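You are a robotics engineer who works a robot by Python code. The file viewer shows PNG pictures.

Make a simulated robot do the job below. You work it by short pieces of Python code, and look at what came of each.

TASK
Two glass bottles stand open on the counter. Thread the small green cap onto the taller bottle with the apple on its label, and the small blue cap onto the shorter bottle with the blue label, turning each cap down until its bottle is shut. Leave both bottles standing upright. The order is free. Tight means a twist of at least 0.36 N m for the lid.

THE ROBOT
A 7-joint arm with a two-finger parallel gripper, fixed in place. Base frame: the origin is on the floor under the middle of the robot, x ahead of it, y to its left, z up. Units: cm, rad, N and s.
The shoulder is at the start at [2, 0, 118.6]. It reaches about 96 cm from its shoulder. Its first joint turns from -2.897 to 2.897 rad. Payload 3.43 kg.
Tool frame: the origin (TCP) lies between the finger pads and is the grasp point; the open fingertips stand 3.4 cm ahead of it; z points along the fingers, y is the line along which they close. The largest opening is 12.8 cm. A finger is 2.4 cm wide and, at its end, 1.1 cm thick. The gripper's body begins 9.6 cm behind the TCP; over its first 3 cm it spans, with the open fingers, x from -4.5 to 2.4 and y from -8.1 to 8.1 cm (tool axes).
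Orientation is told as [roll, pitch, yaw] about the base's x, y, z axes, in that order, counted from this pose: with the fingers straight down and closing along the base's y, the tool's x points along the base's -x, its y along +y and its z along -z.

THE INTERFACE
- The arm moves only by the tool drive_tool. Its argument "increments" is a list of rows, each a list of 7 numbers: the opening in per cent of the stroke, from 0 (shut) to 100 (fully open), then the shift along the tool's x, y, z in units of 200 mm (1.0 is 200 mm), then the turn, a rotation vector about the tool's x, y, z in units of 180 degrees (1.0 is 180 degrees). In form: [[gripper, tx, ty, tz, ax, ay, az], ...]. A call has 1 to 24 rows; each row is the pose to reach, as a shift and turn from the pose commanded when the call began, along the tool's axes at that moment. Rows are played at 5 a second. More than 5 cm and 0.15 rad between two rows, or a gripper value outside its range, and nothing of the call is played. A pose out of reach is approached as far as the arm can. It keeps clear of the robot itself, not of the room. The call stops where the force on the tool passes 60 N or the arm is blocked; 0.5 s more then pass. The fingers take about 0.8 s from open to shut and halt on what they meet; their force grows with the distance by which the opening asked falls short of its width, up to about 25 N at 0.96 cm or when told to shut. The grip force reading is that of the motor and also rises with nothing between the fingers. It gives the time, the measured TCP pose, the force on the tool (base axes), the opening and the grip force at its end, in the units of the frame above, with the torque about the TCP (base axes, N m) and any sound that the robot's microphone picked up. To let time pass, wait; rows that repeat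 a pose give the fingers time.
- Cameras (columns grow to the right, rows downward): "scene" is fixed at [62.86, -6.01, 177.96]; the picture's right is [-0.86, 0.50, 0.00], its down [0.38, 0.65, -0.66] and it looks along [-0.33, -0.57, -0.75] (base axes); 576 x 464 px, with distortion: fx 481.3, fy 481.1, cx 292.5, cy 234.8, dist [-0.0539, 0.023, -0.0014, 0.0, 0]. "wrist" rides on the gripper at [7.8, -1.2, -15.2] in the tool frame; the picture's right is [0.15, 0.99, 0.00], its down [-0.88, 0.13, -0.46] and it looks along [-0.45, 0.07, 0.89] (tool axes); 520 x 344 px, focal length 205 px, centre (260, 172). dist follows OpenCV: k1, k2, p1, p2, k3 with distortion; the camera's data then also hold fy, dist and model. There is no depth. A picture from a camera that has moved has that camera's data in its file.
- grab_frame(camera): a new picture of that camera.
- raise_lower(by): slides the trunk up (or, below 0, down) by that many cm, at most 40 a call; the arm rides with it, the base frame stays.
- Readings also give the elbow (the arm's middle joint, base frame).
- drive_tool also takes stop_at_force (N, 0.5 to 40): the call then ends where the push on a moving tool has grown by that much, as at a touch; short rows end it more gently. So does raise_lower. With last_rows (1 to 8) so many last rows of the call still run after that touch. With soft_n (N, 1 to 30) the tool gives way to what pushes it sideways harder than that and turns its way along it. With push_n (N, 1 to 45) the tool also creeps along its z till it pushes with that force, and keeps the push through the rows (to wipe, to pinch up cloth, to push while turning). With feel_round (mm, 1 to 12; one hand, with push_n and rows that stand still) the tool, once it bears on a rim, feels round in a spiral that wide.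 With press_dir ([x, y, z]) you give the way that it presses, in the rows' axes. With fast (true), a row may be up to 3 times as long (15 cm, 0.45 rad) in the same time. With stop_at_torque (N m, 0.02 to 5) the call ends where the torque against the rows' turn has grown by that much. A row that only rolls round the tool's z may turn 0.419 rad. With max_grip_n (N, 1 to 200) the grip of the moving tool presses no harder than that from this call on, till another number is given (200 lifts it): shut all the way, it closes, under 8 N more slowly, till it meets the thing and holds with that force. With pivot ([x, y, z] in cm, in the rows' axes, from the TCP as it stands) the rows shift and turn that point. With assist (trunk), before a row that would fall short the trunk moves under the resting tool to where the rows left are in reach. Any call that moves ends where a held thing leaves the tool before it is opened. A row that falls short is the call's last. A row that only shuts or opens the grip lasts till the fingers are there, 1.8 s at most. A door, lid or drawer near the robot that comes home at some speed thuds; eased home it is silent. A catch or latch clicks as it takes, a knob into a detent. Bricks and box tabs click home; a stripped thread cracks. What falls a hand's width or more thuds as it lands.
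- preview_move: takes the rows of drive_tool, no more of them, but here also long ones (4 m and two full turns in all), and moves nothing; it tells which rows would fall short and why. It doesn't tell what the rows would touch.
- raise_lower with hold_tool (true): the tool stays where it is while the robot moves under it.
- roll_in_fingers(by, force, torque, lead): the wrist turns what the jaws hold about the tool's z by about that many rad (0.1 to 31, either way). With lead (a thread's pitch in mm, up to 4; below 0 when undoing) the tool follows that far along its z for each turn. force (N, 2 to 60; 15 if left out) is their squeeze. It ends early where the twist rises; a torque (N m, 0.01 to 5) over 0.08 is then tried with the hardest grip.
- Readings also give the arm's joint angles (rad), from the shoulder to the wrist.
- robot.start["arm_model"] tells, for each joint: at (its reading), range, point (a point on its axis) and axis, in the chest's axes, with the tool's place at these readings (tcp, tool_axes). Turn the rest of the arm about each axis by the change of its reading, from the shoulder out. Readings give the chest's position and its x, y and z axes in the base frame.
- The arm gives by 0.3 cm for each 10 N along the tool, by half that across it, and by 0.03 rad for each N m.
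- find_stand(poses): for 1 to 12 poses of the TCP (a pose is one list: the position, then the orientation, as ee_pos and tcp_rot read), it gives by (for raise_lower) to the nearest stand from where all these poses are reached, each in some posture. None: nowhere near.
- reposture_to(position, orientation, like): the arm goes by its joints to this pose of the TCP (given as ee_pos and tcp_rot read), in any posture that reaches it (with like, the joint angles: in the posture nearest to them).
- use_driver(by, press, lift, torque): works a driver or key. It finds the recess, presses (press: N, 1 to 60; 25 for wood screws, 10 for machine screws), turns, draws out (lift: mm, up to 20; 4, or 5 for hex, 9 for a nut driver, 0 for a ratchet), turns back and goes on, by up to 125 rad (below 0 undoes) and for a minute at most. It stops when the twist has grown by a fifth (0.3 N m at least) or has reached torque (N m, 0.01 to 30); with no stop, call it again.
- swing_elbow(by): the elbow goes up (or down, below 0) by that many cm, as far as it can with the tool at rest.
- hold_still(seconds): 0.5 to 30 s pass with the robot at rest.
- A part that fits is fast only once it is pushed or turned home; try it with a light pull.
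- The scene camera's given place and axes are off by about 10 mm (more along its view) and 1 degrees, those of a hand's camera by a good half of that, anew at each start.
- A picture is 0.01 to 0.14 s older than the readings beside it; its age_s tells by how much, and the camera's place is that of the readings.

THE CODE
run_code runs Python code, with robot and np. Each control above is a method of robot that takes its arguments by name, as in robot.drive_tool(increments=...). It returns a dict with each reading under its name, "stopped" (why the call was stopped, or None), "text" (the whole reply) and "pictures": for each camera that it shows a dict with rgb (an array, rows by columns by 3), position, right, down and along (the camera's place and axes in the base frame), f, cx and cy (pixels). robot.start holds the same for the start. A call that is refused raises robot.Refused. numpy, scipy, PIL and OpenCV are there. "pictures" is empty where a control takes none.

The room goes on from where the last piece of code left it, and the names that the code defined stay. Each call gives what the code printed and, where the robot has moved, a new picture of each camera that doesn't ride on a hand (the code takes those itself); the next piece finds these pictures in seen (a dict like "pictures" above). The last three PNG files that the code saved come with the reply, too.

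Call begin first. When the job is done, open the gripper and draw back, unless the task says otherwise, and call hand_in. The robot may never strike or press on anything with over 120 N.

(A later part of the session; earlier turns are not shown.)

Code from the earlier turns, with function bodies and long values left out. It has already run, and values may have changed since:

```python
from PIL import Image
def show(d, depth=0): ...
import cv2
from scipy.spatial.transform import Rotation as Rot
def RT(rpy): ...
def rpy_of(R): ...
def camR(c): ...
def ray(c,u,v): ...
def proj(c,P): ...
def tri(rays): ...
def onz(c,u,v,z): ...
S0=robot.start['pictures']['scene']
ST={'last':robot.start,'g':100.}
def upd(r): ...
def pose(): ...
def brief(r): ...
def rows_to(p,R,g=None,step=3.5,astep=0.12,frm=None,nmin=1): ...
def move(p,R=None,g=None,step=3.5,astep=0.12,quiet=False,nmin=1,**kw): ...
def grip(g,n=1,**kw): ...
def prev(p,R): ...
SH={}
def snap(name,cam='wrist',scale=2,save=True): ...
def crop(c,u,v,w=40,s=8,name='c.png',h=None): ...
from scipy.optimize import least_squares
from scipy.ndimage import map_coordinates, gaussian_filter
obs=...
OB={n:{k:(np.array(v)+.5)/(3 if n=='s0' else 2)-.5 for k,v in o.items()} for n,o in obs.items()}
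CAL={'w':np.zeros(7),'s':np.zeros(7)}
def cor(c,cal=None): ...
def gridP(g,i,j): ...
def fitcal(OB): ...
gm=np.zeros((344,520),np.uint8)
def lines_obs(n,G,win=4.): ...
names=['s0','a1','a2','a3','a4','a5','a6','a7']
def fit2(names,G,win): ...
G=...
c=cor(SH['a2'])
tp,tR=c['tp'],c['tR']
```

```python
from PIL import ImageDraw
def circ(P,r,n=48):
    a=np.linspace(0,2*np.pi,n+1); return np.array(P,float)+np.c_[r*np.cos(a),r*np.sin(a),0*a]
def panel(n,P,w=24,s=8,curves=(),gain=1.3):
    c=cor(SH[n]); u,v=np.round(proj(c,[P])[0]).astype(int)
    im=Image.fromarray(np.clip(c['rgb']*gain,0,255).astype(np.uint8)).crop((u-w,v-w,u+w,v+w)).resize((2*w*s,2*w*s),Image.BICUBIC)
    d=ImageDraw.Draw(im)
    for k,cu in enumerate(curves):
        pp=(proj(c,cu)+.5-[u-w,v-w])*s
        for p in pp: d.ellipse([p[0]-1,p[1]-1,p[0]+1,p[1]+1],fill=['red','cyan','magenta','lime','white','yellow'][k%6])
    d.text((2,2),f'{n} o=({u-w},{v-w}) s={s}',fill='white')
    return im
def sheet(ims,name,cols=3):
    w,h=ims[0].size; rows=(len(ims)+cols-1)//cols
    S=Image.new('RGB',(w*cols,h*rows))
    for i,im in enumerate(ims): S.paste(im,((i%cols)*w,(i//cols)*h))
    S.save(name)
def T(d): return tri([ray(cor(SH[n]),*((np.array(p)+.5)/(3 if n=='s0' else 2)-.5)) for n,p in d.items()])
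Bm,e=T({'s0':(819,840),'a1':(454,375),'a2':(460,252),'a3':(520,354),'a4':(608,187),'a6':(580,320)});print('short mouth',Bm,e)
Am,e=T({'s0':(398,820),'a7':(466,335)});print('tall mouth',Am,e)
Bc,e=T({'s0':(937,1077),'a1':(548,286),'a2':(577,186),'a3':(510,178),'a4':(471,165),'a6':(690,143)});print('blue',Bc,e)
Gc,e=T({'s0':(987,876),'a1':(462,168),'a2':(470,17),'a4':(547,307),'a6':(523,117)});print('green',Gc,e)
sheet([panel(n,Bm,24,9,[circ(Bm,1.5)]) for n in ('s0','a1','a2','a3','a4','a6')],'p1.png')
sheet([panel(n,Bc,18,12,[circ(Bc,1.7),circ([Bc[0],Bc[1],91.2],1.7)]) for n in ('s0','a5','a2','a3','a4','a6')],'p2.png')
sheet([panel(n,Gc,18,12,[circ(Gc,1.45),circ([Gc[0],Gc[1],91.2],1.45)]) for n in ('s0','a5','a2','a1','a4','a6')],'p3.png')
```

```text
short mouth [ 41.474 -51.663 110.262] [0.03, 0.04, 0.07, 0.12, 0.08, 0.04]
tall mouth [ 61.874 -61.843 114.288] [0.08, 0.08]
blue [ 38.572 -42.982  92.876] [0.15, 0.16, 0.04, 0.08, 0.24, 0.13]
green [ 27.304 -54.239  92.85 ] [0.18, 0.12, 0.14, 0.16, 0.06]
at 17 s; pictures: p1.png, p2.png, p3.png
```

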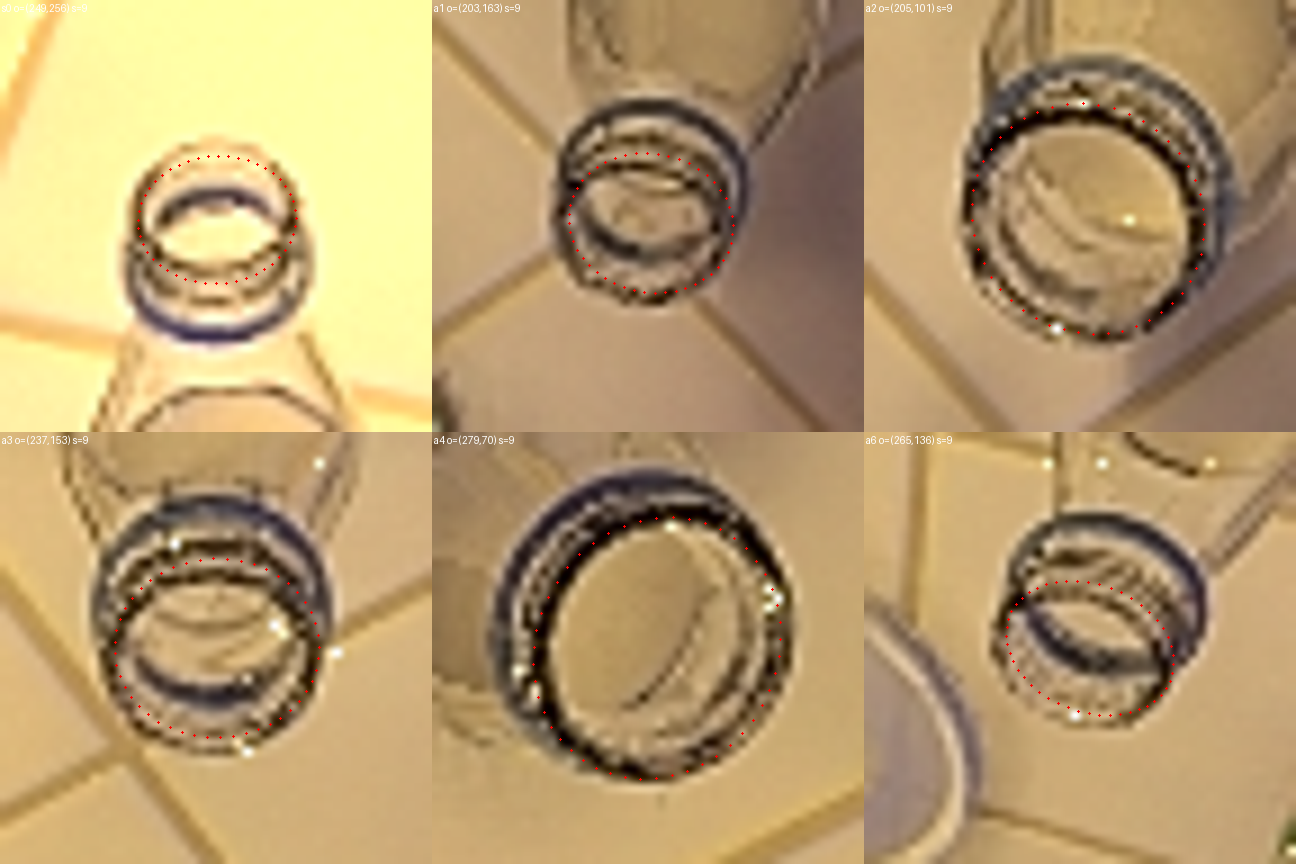

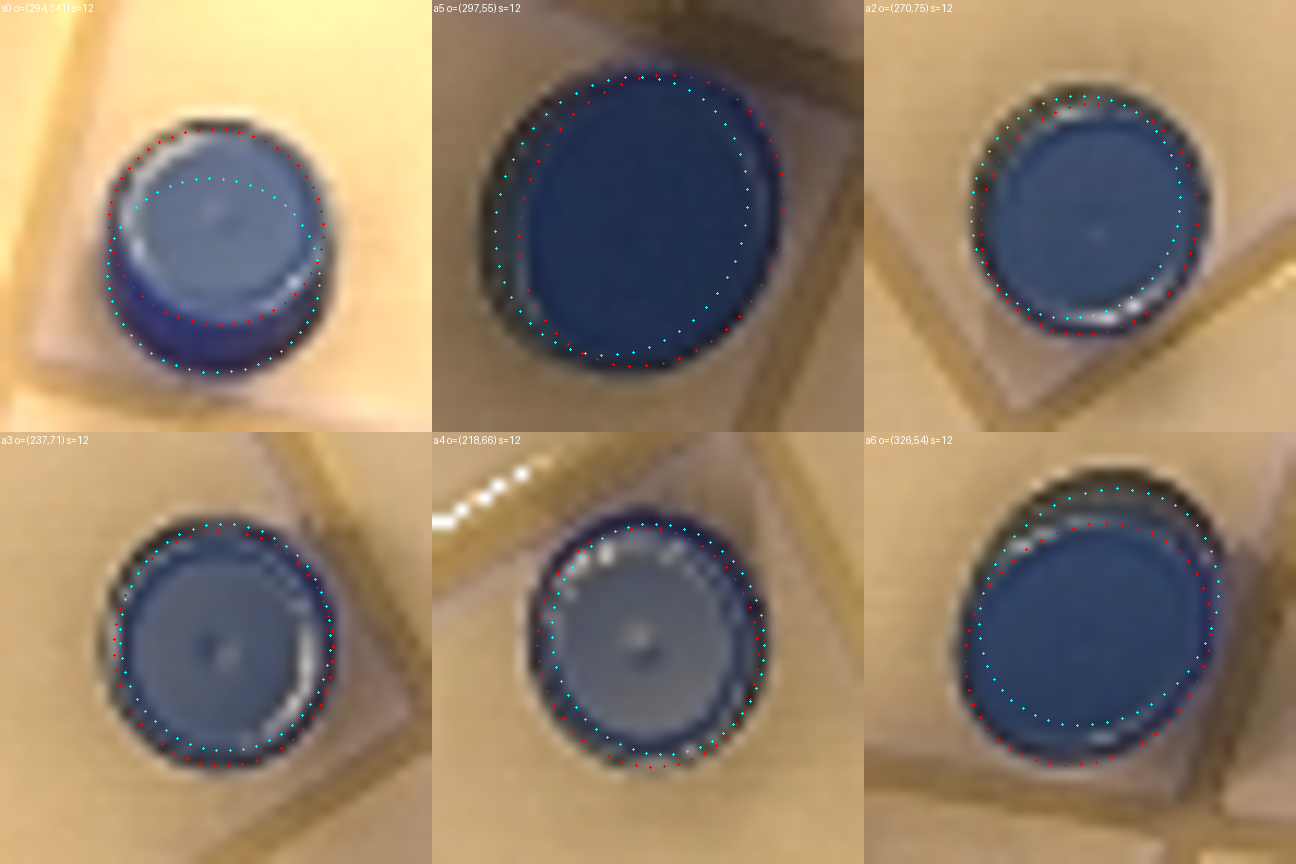

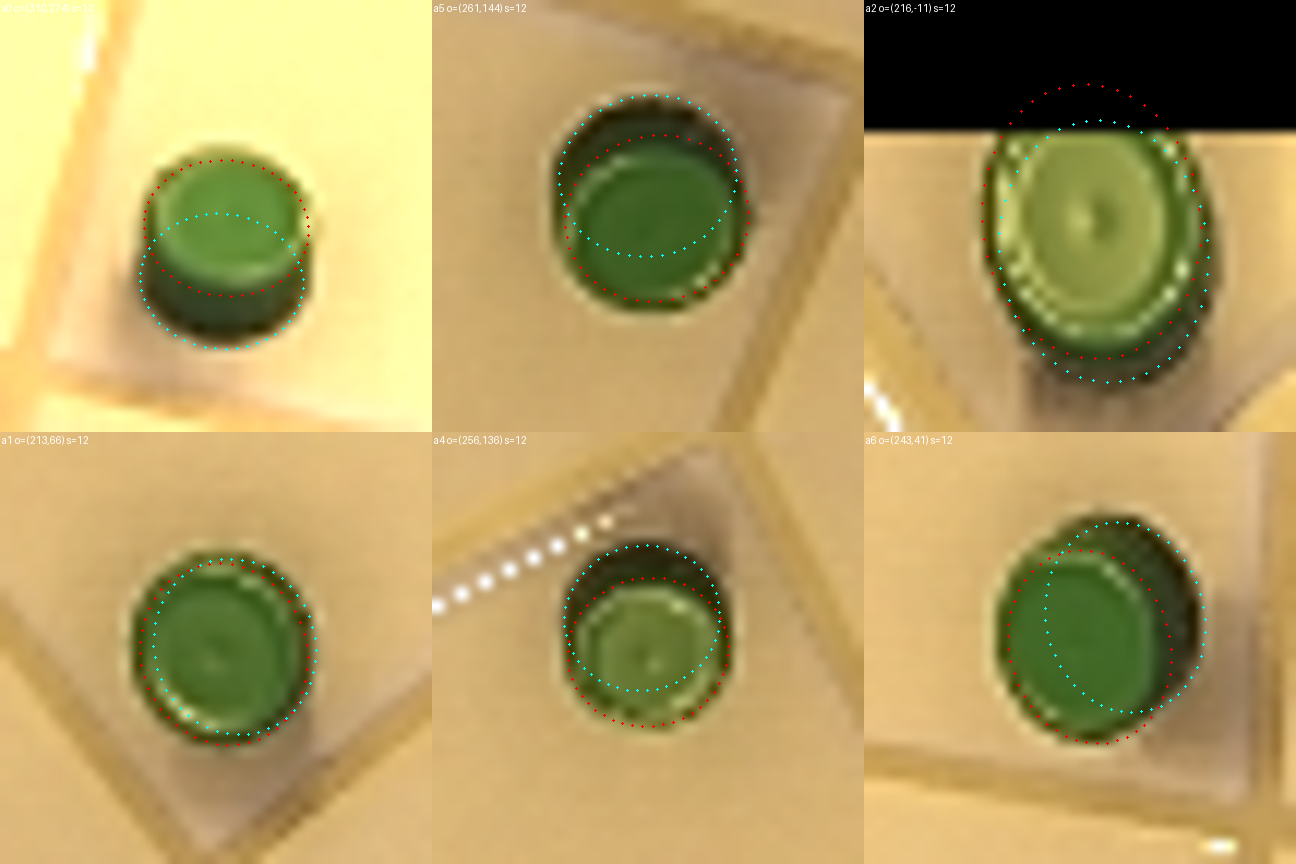

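```python
def settle(t=0.5):
    return upd(robot.hold_still(seconds=t))
Rb=RT([0,0,-1.25])
move([36,-42,124],Rb,quiet=True)
move([38.55,-42.95,112],Rb,g=52,quiet=True); settle(); snap('b0',save=False)
r=move([38.55,-42.95,102],Rb,step=2,stop_at_force=5); brief(settle()); snap('b1')
Bc=np.array([38.55,-42.98,93.1])
sheet([panel(n,Bc,30,8,[circ(Bc,1.85)]) for n in ('b0','b1')],'p2.png',2)
```

```text
{'time': 26.3, 'ee_pos': [38.69, -42.9, 102.02], 'tcp_rot': [-0.003, -0.002, -1.246], 'ft_force': [0.5, -0.4, -0.6], 'torque': [0.02, -0.04, -0.01], 'opening': 6.61, 'grip_force': 0.1, 'joint angles': [0.803, 0.689, -0.089, 1.491, 0.065, 0.963, 0.337], 'stopped': None}
  >> joints allow a turn about the tool's z of: [3.316, -4.014]
{'time': 26.8, 'ee_pos': [38.71, -42.88, 102.04], 'tcp_rot': [-0.003, -0.002, -1.246], 'ft_force': [0.4, -0.5, -0.6], 'torque': [-0.01, 0.0, -0.04], 'opening': 6.61, 'grip_force': 0.0, 'joint angles': [0.803, 0.688, -0.089, 1.492, 0.065, 0.963, 0.337], 'stopped': None}
  >> mean force: [0.25, 0.25, 0.0]
at 27 s; pictures: scene, b1.png, p2.png
```

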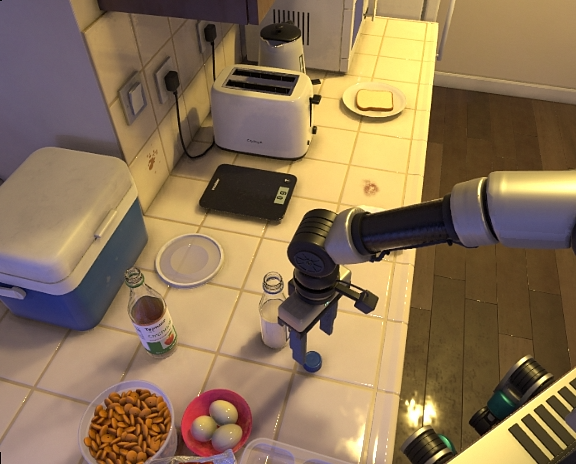

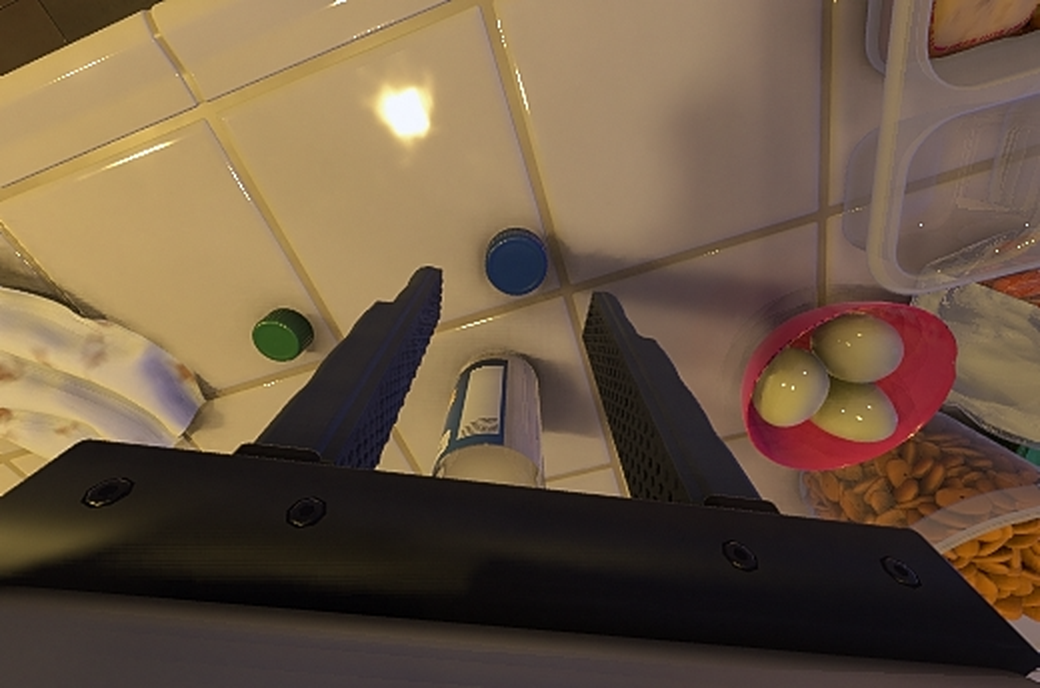

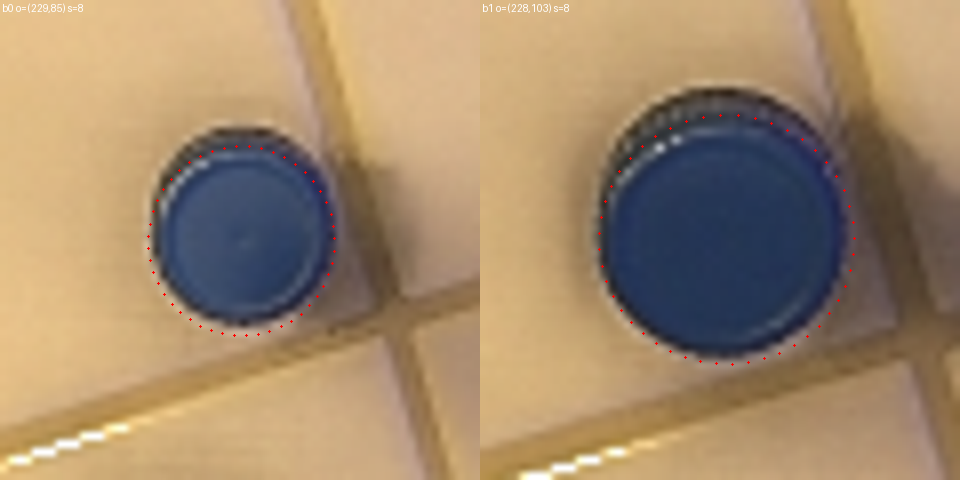

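```python
r=move([38.52,-42.87,96.2],Rb,step=1.5,stop_at_force=4); brief(settle()); snap('b2',save=False)
r=move([38.52,-42.87,93.8],Rb,step=0.15,stop_at_force=3); brief(settle()); snap('b3')
```

```text
{'time': 29.8, 'ee_pos': [38.49, -42.81, 96.24], 'tcp_rot': [0.003, 0.002, -1.245], 'ft_force': [-0.1, 0.5, -0.1], 'torque': [0.0, 0.02, 0.0], 'opening': 6.61, 'grip_force': 0.0, 'joint angles': [0.834, 0.773, -0.051, 1.525, 0.054, 0.845, 0.339], 'stopped': None}
  >> joints allow a turn about the tool's z of: [3.316, -4.014]
{'time': 30.3, 'ee_pos': [38.5, -42.82, 96.24], 'tcp_rot': [0.003, 0.002, -1.245], 'ft_force': [-0.1, -0.3, 1.1], 'torque': [-0.03, -0.04, -0.01], 'opening': 6.61, 'grip_force': 0.0, 'joint angles': [0.834, 0.773, -0.051, 1.525, 0.054, 0.845, 0.34], 'stopped': None}
  >> mean force: [0.04, 0.0, -0.04]
{'time': 33.3, 'ee_pos': [38.42, -42.84, 94.82], 'tcp_rot': [0.002, 0.002, -1.248], 'ft_force': [-0.3, -0.6, 0.5], 'torque': [0.01, 0.03, -0.02], 'opening': 6.61, 'grip_force': 0.1, 'joint angles': [0.831, 0.798, -0.054, 1.527, 0.056, 0.82, 0.344], 'stopped': "stopped in row 13: the force on the tool changed by as much as was asked; the commanded pose now lies on the row's line, as far along as the tool got"}
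  >> joints allow a turn about the tool's z of: [3.316, -4.014]
  >> stopped in row 13: the force on the tool changed by as much as was asked; the commanded pose now lies on the row's line, as far along as the tool got
{'time': 33.8, 'ee_pos': [38.41, -42.86, 94.82], 'tcp_rot': [0.002, 0.002, -1.248], 'ft_force': [-0.2, 0.0, 0.6], 'torque': [-0.02, 0.05, -0.01], 'opening': 6.61, 'grip_force': 0.1, 'joint angles': [0.831, 0.798, -0.054, 1.527, 0.056, 0.819, 0.342], 'stopped': None}
  >> mean force: [-0.05, -0.22, 0.08]
at 34 s; pictures: scene, b3.png
```

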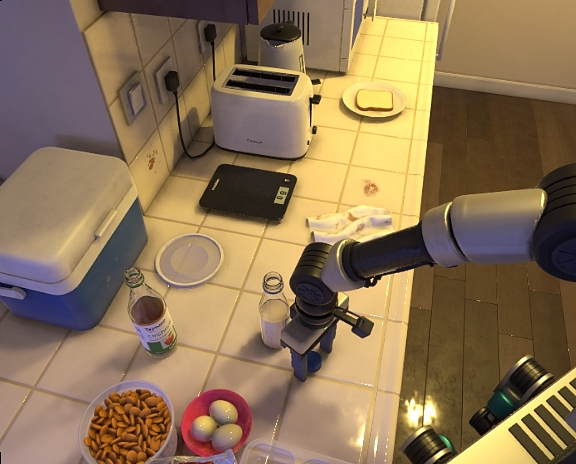

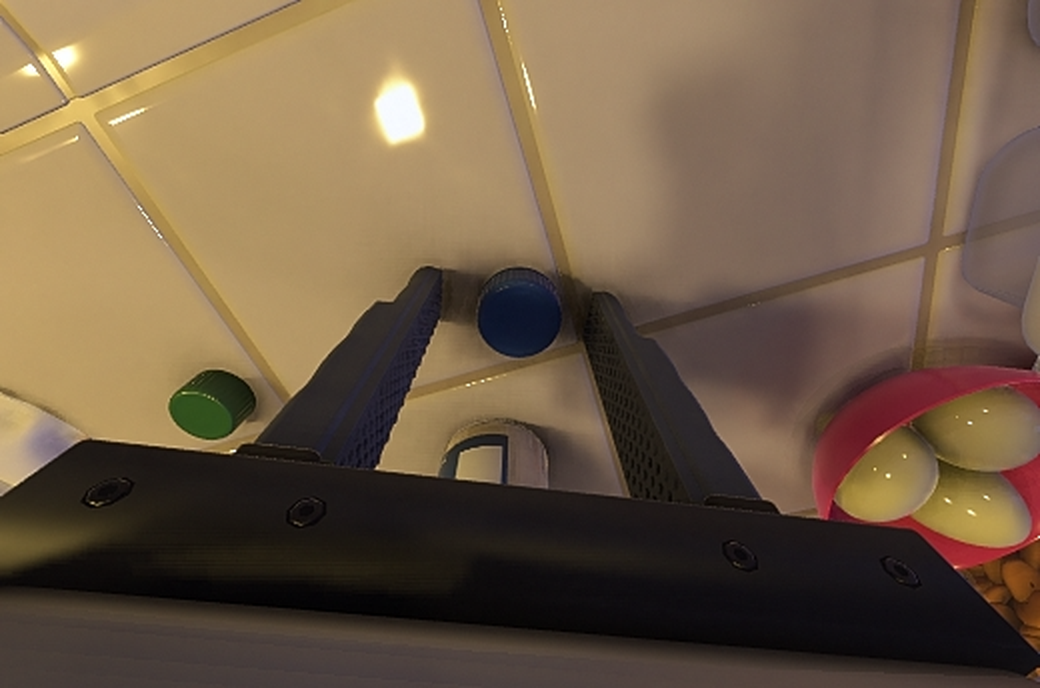

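```python
cv2.fillPoly(gm,[np.array([[115,230],[205,128],[226,128],[226,165],[195,240]]),np.array([[310,250],[286,168],[292,140],[310,142],[395,255]])],1)
G[6]=15.5
CALold={k:v.copy() for k,v in CAL.items()}
names=['s0','a1','a3','a4','a5','a6','a7','b0','b1','b2','b3']
for w in (4,3): G=fit2(names,G,w)
c=cor(SH['a2']);tp,tR=c['tp'],c['tR']
print(proj(c,[tp+tR@np.array(p) for p in ([1.2,-6.4,3.4],[-1.2,-6.4,3.4],[1.2,6.4,3.4],[-1.2,6.4,3.4])]))
print('cam in tool',tR.T@(c['position']-tp))
def TP(n,p):
    c=SH[n]; return c['tp']+np.atleast_2d(np.array(p,float))@c['tR'].T
def tips(n,o): return TP(n,[[x,y,3.4] for y in (-o/2,o/2) for x in np.linspace(-1.2,1.2,7)])
Bc=np.array([38.58,-42.92,93.1])
sheet([panel(n,Bc,48,5,[circ(Bc,1.85),circ([Bc[0],Bc[1],91.4],1.85),tips(n,6.61)],gain=2) for n in ('b1','b2','b3')],'p2.png',3)
```

```text
[ 31.369 -54.435  91.086   0.787  15.633  15.601  -5.183] {'w': array([ 0.031,  0.069,  1.226, -0.009,  0.006, -0.003, -0.5  ]), 's': array([-1.251, -0.246,  1.703,  0.009,  0.002,  0.011, -0.5  ])} 0.1670832351821279 {'s0': 280, 'a1': 183, 'a3': 165, 'a4': 181, 'a5': 137, 'a6': 238, 'a7': 97, 'b0': 114, 'b1': 45, 'b2': 8, 'b3': 5}
s0 0.08; a1 0.15; a3 0.15; a4 0.17; a5 0.19; a6 0.22; a7 0.28; b0 0.47; b1 0.47; b2 0.89; b3 2.17; 
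[ 31.367 -54.415  91.19    0.787  15.604  15.572   3.633] {'w': array([ 0.029,  0.113,  1.229, -0.008,  0.006, -0.003, -0.5  ]), 's': array([-1.226, -0.228,  1.788,  0.009,  0.002,  0.011, -0.5  ])} 0.15946424686423336 {'s0': 316, 'a1': 214, 'a3': 167, 'a4': 185, 'a5': 134, 'a6': 269, 'a7': 110, 'b0': 105, 'b1': 55, 'b2': 4, 'b3': 2}
s0 0.08; a1 0.13; a3 0.14; a4 0.22; a5 0.21; a6 0.18; a7 0.22; b0 0.48; b1 0.21; b2 0.81; b3 0.77; 
[[185.516 131.848]
 [185.848 157.119]
 [328.422 152.499]
 [320.823 175.413]]
cam in tool [  7.256  -0.95  -13.93 ]
at 34 s; pictures: p2.png
```

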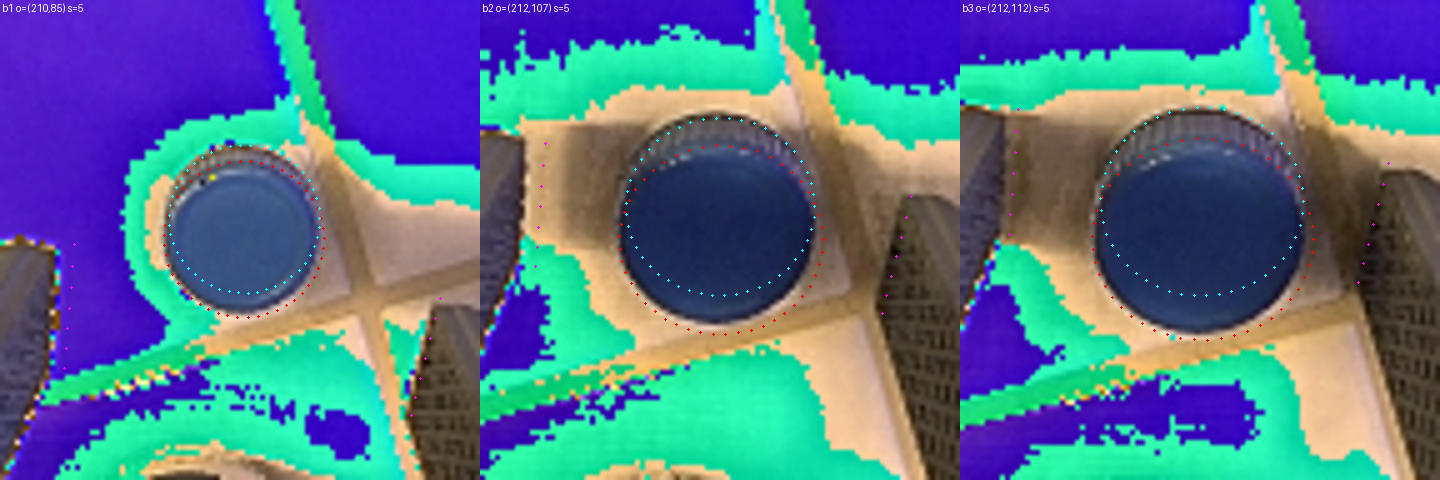

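```python
for n,c in SH.items():
    if n[0]=='s': continue
    print(n,c['tR'].T@(np.array(c['position'])-c['tp']),Rot.from_matrix(c['tR'].T@camR(c)).as_rotvec().round(4),c['age_s'])
```

```text
a1 [  7.725  -1.245 -15.046] [-0.388 -0.337  1.396] 0.051
a2 [  7.905  -1.075 -14.973] [-0.39  -0.336  1.396] 0.05
a3 [  7.548  -1.24  -15.015] [-0.39  -0.336  1.394] 0.029
a4 [  7.716  -1.037 -15.111] [-0.389 -0.334  1.395] 0.042
a5 [  7.66   -0.916 -15.1  ] [-0.39  -0.339  1.393] 0.051
a6 [  7.782  -1.196 -14.982] [-0.389 -0.338  1.397] 0.029
a7 [  7.776  -0.903 -15.207] [-0.388 -0.335  1.396] 0.037
b0 [  7.758  -1.121 -15.174] [-0.389 -0.336  1.393] 0.033
b1 [  7.623  -1.278 -15.202] [-0.39  -0.336  1.395] 0.03
b2 [  7.72   -1.347 -15.139] [-0.39  -0.333  1.396] 0.041
b3 [  7.586  -1.186 -15.057] [-0.389 -0.336  1.395] 0.036
at 34 s; pictures: none, as the robot has not moved
```

```python
wn=[n for n in SH if n[0]!='s']
off=np.mean([SH[n]['tR'].T@(np.array(SH[n]['position'])-SH[n]['tp']) for n in wn],0)
Rtc=Rot.from_matrix([SH[n]['tR'].T@camR(SH[n]) for n in wn]).mean().as_matrix()
for n in wn:
    SH[n]['pos0']=np.array(SH[n]['position']); SH[n]['R0']=camR(SH[n])
def setmode(a,b):
    for n in wn:
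        c=SH[n]; c['position']=(1-a)*c['pos0']+a*(c['tp']+c['tR']@off)
        R=(1-b)*c['R0']+b*c['tR']@Rtc; c['right'],c['down'],c['along']=R.T
names=['s0','a1','a2','a3','a4','a5','a6','a7','b0','b1']
G[6]=15.5
for a,b in ((0,0),(1,1),(.5,.5),(1,0),(0,1)):
    setmode(a,b); print('MODE',a,b); G1=fit2(names,G,4)
```

```text
MODE 0 0
[ 31.335 -54.415  91.213   0.788  15.622  15.593  33.195] {'w': array([-0.07 ,  0.17 ,  1.135, -0.007,  0.007, -0.003, -0.5  ]), 's': array([-1.169, -0.35 ,  1.661,  0.009,  0.001,  0.01 , -0.5  ])} 0.20071516167690584 {'s0': 280, 'a1': 182, 'a2': 191, 'a3': 168, 'a4': 183, 'a5': 138, 'a6': 242, 'a7': 99, 'b0': 113, 'b1': 47}
s0 0.08; a1 0.2; a2 0.5; a3 0.22; a4 0.32; a5 0.21; a6 0.22; a7 0.13; b0 0.25; b1 0.61; 
MODE 1 1
[ 31.341 -54.32   90.927   0.781  15.773  15.731   5.326] {'w': array([ 0.244,  0.122,  0.971, -0.007,  0.001,  0.001, -0.5  ]), 's': array([-1.6  , -0.129,  0.915,  0.01 ,  0.006,  0.016, -0.5  ])} 0.11219390765566024 {'s0': 286, 'a1': 185, 'a2': 194, 'a3': 165, 'a4': 183, 'a5': 135, 'a6': 244, 'a7': 100, 'b0': 114, 'b1': 40}
s0 0.07; a1 0.08; a2 0.09; a3 0.32; a4 0.1; a5 0.09; a6 0.1; a7 0.18; b0 0.27; b1 0.5; 
MODE 0.5 0.5
[ 31.349 -54.364  91.142   0.784  15.678  15.632  19.938] {'w': array([ 0.123,  0.194,  1.052, -0.007,  0.003, -0.001, -0.5  ]), 's': array([-1.414, -0.155,  1.38 ,  0.01 ,  0.004,  0.013, -0.5  ])} 0.10903077734236692 {'s0': 287, 'a1': 184, 'a2': 192, 'a3': 163, 'a4': 185, 'a5': 135, 'a6': 240, 'a7': 101, 'b0': 114, 'b1': 43}
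s0 0.07; a1 0.13; a2 0.21; a3 0.09; a4 0.12; a5 0.18; a6 0.08; a7 0.12; b0 0.08; b1 0.48; 
MODE 1 0
[ 31.363 -54.403  90.896   0.786  15.805  15.759  21.4  ] {'w': array([ 0.164,  0.175,  0.909, -0.007,  0.004, -0.003, -0.5  ]), 's': array([-1.376, -0.125,  0.766,  0.01 ,  0.003,  0.012, -0.5  ])} 0.1516667636584329 {'s0': 284, 'a1': 184, 'a2': 193, 'a3': 165, 'a4': 178, 'a5': 136, 'a6': 246, 'a7': 100, 'b0': 114, 'b1': 42}
s0 0.07; a1 0.11; a2 0.14; a3 0.15; a4 0.19; a5 0.29; a6 0.15; a7 0.42; b0 0.22; b1 1.03; 
MODE 0 1
[ 31.385 -54.327  91.466   0.787  15.552  15.502   8.339] {'w': array([ 0.046,  0.221,  1.095, -0.007,  0.005, -0.004, -0.5  ]), 's': array([-1.321, -0.252,  1.922,  0.01 ,  0.003,  0.011, -0.5  ])} 0.1413654542469969 {'s0': 283, 'a1': 186, 'a2': 193, 'a3': 163, 'a4': 176, 'a5': 137, 'a6': 233, 'a7': 100, 'b0': 115, 'b1': 46}
s0 0.08; a1 0.2; a2 0.17; a3 0.24; a4 0.09; a5 0.11; a6 0.24; a7 0.19; b0 0.29; b1 0.42;
at 34 s; pictures: none, as the robot has not moved
```

```python
setmode(.5,.5); G[6]=15.5
for w in (4,3): G=fit2(names,G,w); G[6]=15.5
def snap(name,cam='wrist',scale=2,save=True):
    c=dict(robot.grab_frame(camera=cam)['pictures'][cam]); tp,tR=pose()
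    if cam=='wrist':
        U,_,Vt=np.linalg.svd(.5*camR(c)+.5*tR@Rtc); R=U@Vt
        c['position']=.5*np.array(c['position'])+.5*(tp+tR@off); c['right'],c['down'],c['along']=R.T
        tR=R@Rtc.T; tp=c['position']-tR@off
    c['tp'],c['tR']=tp,tR; SH[name]=c
    if save:
        im=Image.fromarray(c['rgb']); im.resize((im.width*scale,im.height*scale),Image.LANCZOS).save(name+'.png')
    return c
for n in wn:
    c=SH[n]; U,_,Vt=np.linalg.svd(camR(c)); c['tR']=U@Vt@Rtc.T; c['tp']=c['position']-c['tR']@off
def rel(dx=0,dy=0,dz=0,rz=0,n=1,g=None,quiet=False,**kw):
    if g is not None: ST['g']=g
    r=upd(robot.drive_tool(increments=[[float(ST['g']),dx*k/n/20,dy*k/n/20,dz*k/n/20,0,0,rz*k/n/np.pi] for k in range(1,n+1)],**kw))
    if not quiet: brief(r)
    return r
rel(0,0.2,-0.15,n=2)
grip(36)
grip(0,max_grip_n=10)
settle(); snap('b4')
sheet([panel(n,Bc,48,6,[circ(Bc,1.85),circ([Bc[0],Bc[1],91.4],1.85),tips(n,o)],gain=2.) for n,o in (('b3',6.61),('b4',ST['last']['opening']))],'p2.png',2)
```

```text
[ 31.352 -54.359  91.132   0.784  15.68   15.635  23.94 ] {'w': array([ 0.114,  0.205,  1.057, -0.006,  0.004, -0.001, -0.5  ]), 's': array([-1.445, -0.218,  1.361,  0.009,  0.004,  0.013, -0.5  ])} 0.10991654554211806 {'s0': 283, 'a1': 186, 'a2': 194, 'a3': 163, 'a4': 178, 'a5': 136, 'a6': 245, 'a7': 100, 'b0': 117, 'b1': 47}
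s0 0.08; a1 0.13; a2 0.21; a3 0.09; a4 0.11; a5 0.18; a6 0.09; a7 0.13; b0 0.09; b1 0.5; 
[ 31.35  -54.358  91.136   0.784  15.681  15.634   4.698] {'w': array([ 0.12 ,  0.187,  1.052, -0.007,  0.003, -0.001, -0.5  ]), 's': array([-1.44 , -0.193,  1.365,  0.01 ,  0.004,  0.013, -0.5  ])} 0.1093054486915097 {'s0': 279, 'a1': 185, 'a2': 196, 'a3': 165, 'a4': 178, 'a5': 136, 'a6': 235, 'a7': 97, 'b0': 116, 'b1': 47}
s0 0.08; a1 0.13; a2 0.22; a3 0.09; a4 0.11; a5 0.18; a6 0.08; a7 0.11; b0 0.1; b1 0.49; 
{'time': 34.6, 'ee_pos': [38.57, -42.73, 94.93], 'tcp_rot': [0.002, 0.002, -1.248], 'ft_force': [-0.2, 0.9, -0.4], 'torque': [-0.01, 0.03, -0.02], 'opening': 6.61, 'grip_force': 0.1, 'joint angles': [0.827, 0.798, -0.054, 1.522, 0.056, 0.824, 0.347], 'stopped': None}
  >> joints allow a turn about the tool's z of: [3.316, -4.014]
{'time': 35.2, 'ee_pos': [38.57, -42.74, 94.95], 'tcp_rot': [0.002, 0.002, -1.248], 'ft_force': [-0.8, -0.8, -1.1], 'torque': [-0.03, 0.04, 0.01], 'opening': 4.64, 'grip_force': 0.2, 'joint angles': [0.827, 0.798, -0.054, 1.522, 0.056, 0.826, 0.347], 'stopped': None}
  >> mean force: [0.09, -0.24, 0.04]
  >> joints allow a turn about the tool's z of: [3.316, -4.014]
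{'time': 36.2, 'ee_pos': [38.57, -42.74, 94.95], 'tcp_rot': [0.002, 0.002, -1.248], 'ft_force': [0.2, -0.8, -0.1], 'torque': [-0.05, -0.02, 0.0], 'opening': 3.69, 'grip_force': 10.3, 'joint angles': [0.827, 0.798, -0.054, 1.522, 0.056, 0.826, 0.347], 'stopped': None}
  >> mean force: [-0.1, 0.35, -0.02]
  >> joints allow a turn about the tool's z of: [3.316, -4.014]
at 37 s; pictures: scene, b4.png, p2.png
```

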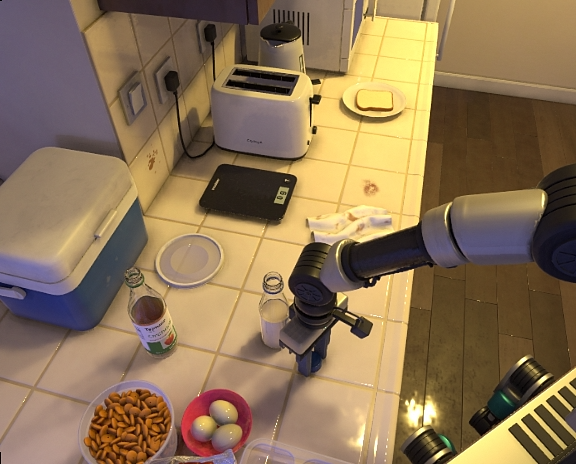

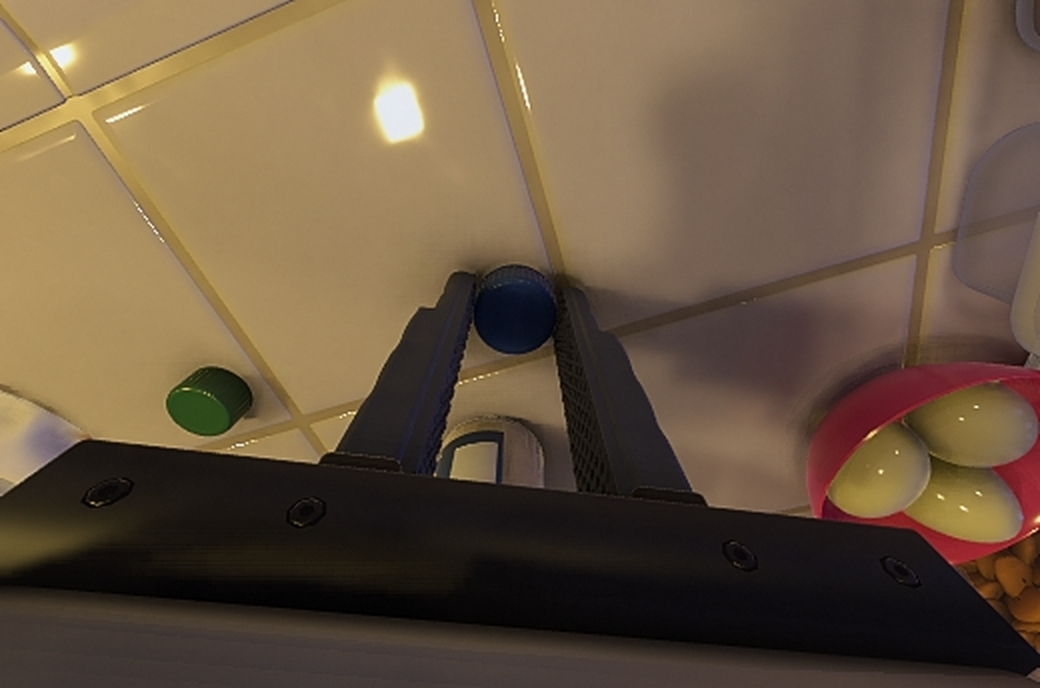

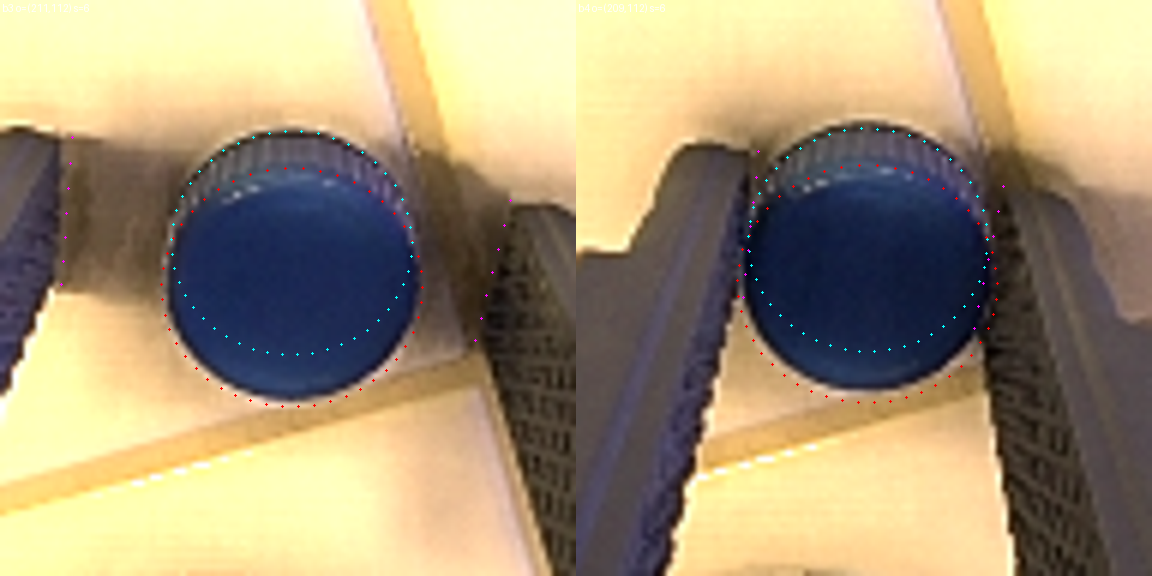

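```python
grip(0,max_grip_n=200)
move([38.3,-42.2,118],Rb,step=2.5); settle(); snap('b5')
Bm,e=T({'s0':(819,840),'a1':(454,375),'a2':(460,252),'a3':(520,354),'a4':(608,187),'a6':(580,320)});print('short mouth',Bm,e)
Bm=np.array([Bm[0],Bm[1],110.45])
sheet([panel(n,Bm,24,9,[circ(Bm,1.55),circ(Bm-[0,0,2.1],1.85)],gain=1.1) for n in ('s0','a1','a2','a3','a4','a6')],'p1.png')
```

```text
{'time': 37.2, 'ee_pos': [38.57, -42.74, 94.95], 'tcp_rot': [0.002, 0.002, -1.248], 'ft_force': [-1.1, -0.1, 0.3], 'torque': [-0.04, 0.0, 0.03], 'opening': 3.68, 'grip_force': 24.4, 'joint angles': [0.827, 0.798, -0.054, 1.522, 0.056, 0.826, 0.347], 'stopped': None}
  >> mean force: [0.01, 0.12, 0.16]
  >> joints allow a turn about the tool's z of: [3.316, -4.014]
{'time': 40.0, 'ee_pos': [38.25, -42.11, 117.81], 'tcp_rot': [0.002, 0.002, -1.248], 'ft_force': [0.3, -0.7, -0.3], 'torque': [-0.02, -0.02, -0.03], 'opening': 3.68, 'grip_force': 23.8, 'joint angles': [0.803, 0.515, -0.089, 1.312, 0.047, 1.319, 0.358], 'stopped': None}
  >> joints allow a turn about the tool's z of: [3.142, -3.665]
short mouth [ 41.547 -51.628 110.251] [0.04, 0.07, 0.06, 0.09, 0.09, 0.09]
at 40 s; pictures: scene, b5.png, p1.png
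```

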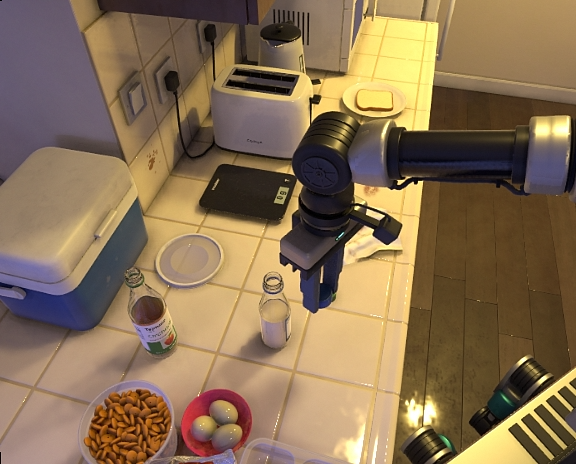

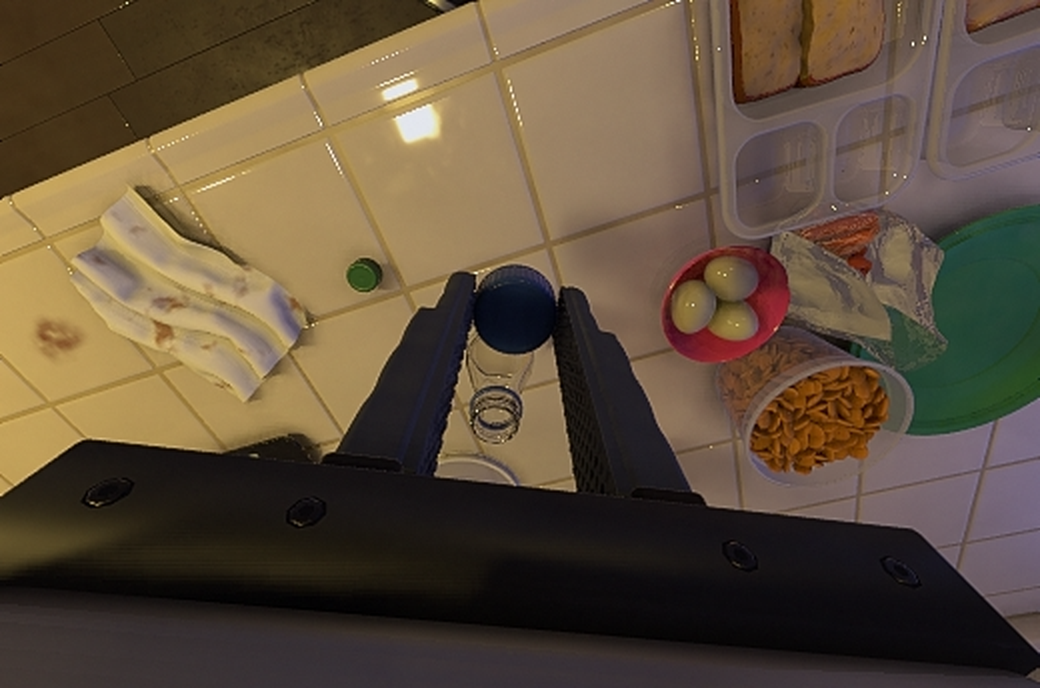

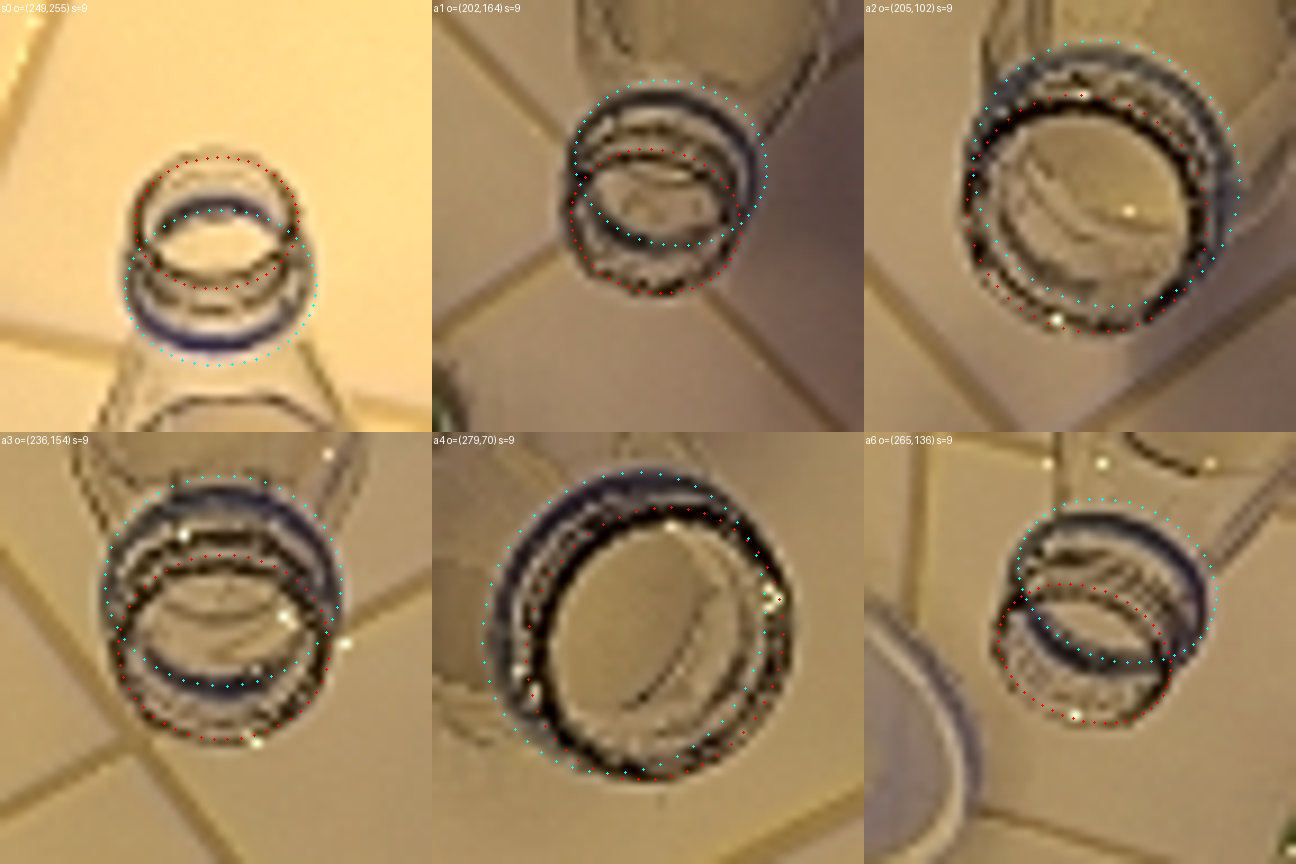

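```python
brief(upd(robot.raise_lower(by=6.5,hold_tool=True)))
Bm=np.array([41.55,-51.63,110.55])
R1=RT([0,0,0.2]); move([41.5,-51.6,120],R1,quiet=True)
R1=RT([0,0,1.7]); move([41.1,-48.2,117.5],R1); settle(); snap('b6')
move([41.55,-51.63,116],R1,step=1.5); brief(settle()); snap('b7'); snap('s7','scene',save=False)
def capc(n,x=0,y=0,r=1.85,z=3.55): 
    a=np.linspace(0,2*np.pi,49); return TP(n,np.c_[x+r*np.cos(a),y+r*np.sin(a),z+0*a])
sheet([panel(n,Bm,36,7,[circ(Bm,1.55),circ(Bm-[0,0,1.8],1.85),capc(n)],gain=1.6) for n in ('b6','b7')]+[panel('s7',Bm,36,7,[circ(Bm,1.55),circ(Bm-[0,0,1.8],1.85),capc('s7')],gain=1.1)],'p1.png')
```

```text
{'time': 42.1, 'ee_pos': [38.32, -42.01, 117.68], 'tcp_rot': [0.002, 0.002, -1.248], 'ft_force': [0.5, 0.7, -0.3], 'torque': [0.01, 0.01, 0.01], 'opening': 3.68, 'grip_force': 24.5, 'joint angles': [0.812, 0.56, -0.072, 1.431, 0.044, 1.154, 0.36], 'stopped': None}
{'time': 48.3, 'ee_pos': [41.13, -48.18, 117.58], 'tcp_rot': [0.004, 0.002, 1.701], 'ft_force': [0.1, -0.1, 0.2], 'torque': [-0.02, 0.02, -0.02], 'opening': 3.68, 'grip_force': 24.3, 'joint angles': [1.14, 0.81, 0.492, 1.08, -0.363, 1.332, -2.396], 'stopped': None}
  >> joints allow a turn about the tool's z of: [5.934, -0.698]
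{'time': 49.9, 'ee_pos': [41.59, -51.75, 116.0], 'tcp_rot': [0.0, -0.006, 1.701], 'ft_force': [-0.6, -0.5, -0.1], 'torque': [0.01, -0.01, 0.02], 'opening': 3.68, 'grip_force': 24.1, 'joint angles': [1.122, 0.929, 0.476, 0.897, -0.377, 1.389, -2.45], 'stopped': None}
  >> joints allow a turn about the tool's z of: [5.934, -0.698]
{'time': 50.4, 'ee_pos': [41.58, -51.78, 115.98], 'tcp_rot': [0.0, -0.006, 1.7], 'ft_force': [-0.7, 0.5, -0.4], 'torque': [0.0, 0.03, 0.01], 'opening': 3.68, 'grip_force': 24.0, 'joint angles': [1.122, 0.929, 0.475, 0.899, -0.377, 1.388, -2.45], 'stopped': None}
  >> mean force: [-0.09, 0.1, 0.22]
at 50 s; pictures: scene, b6.png, b7.png, p1.png
```

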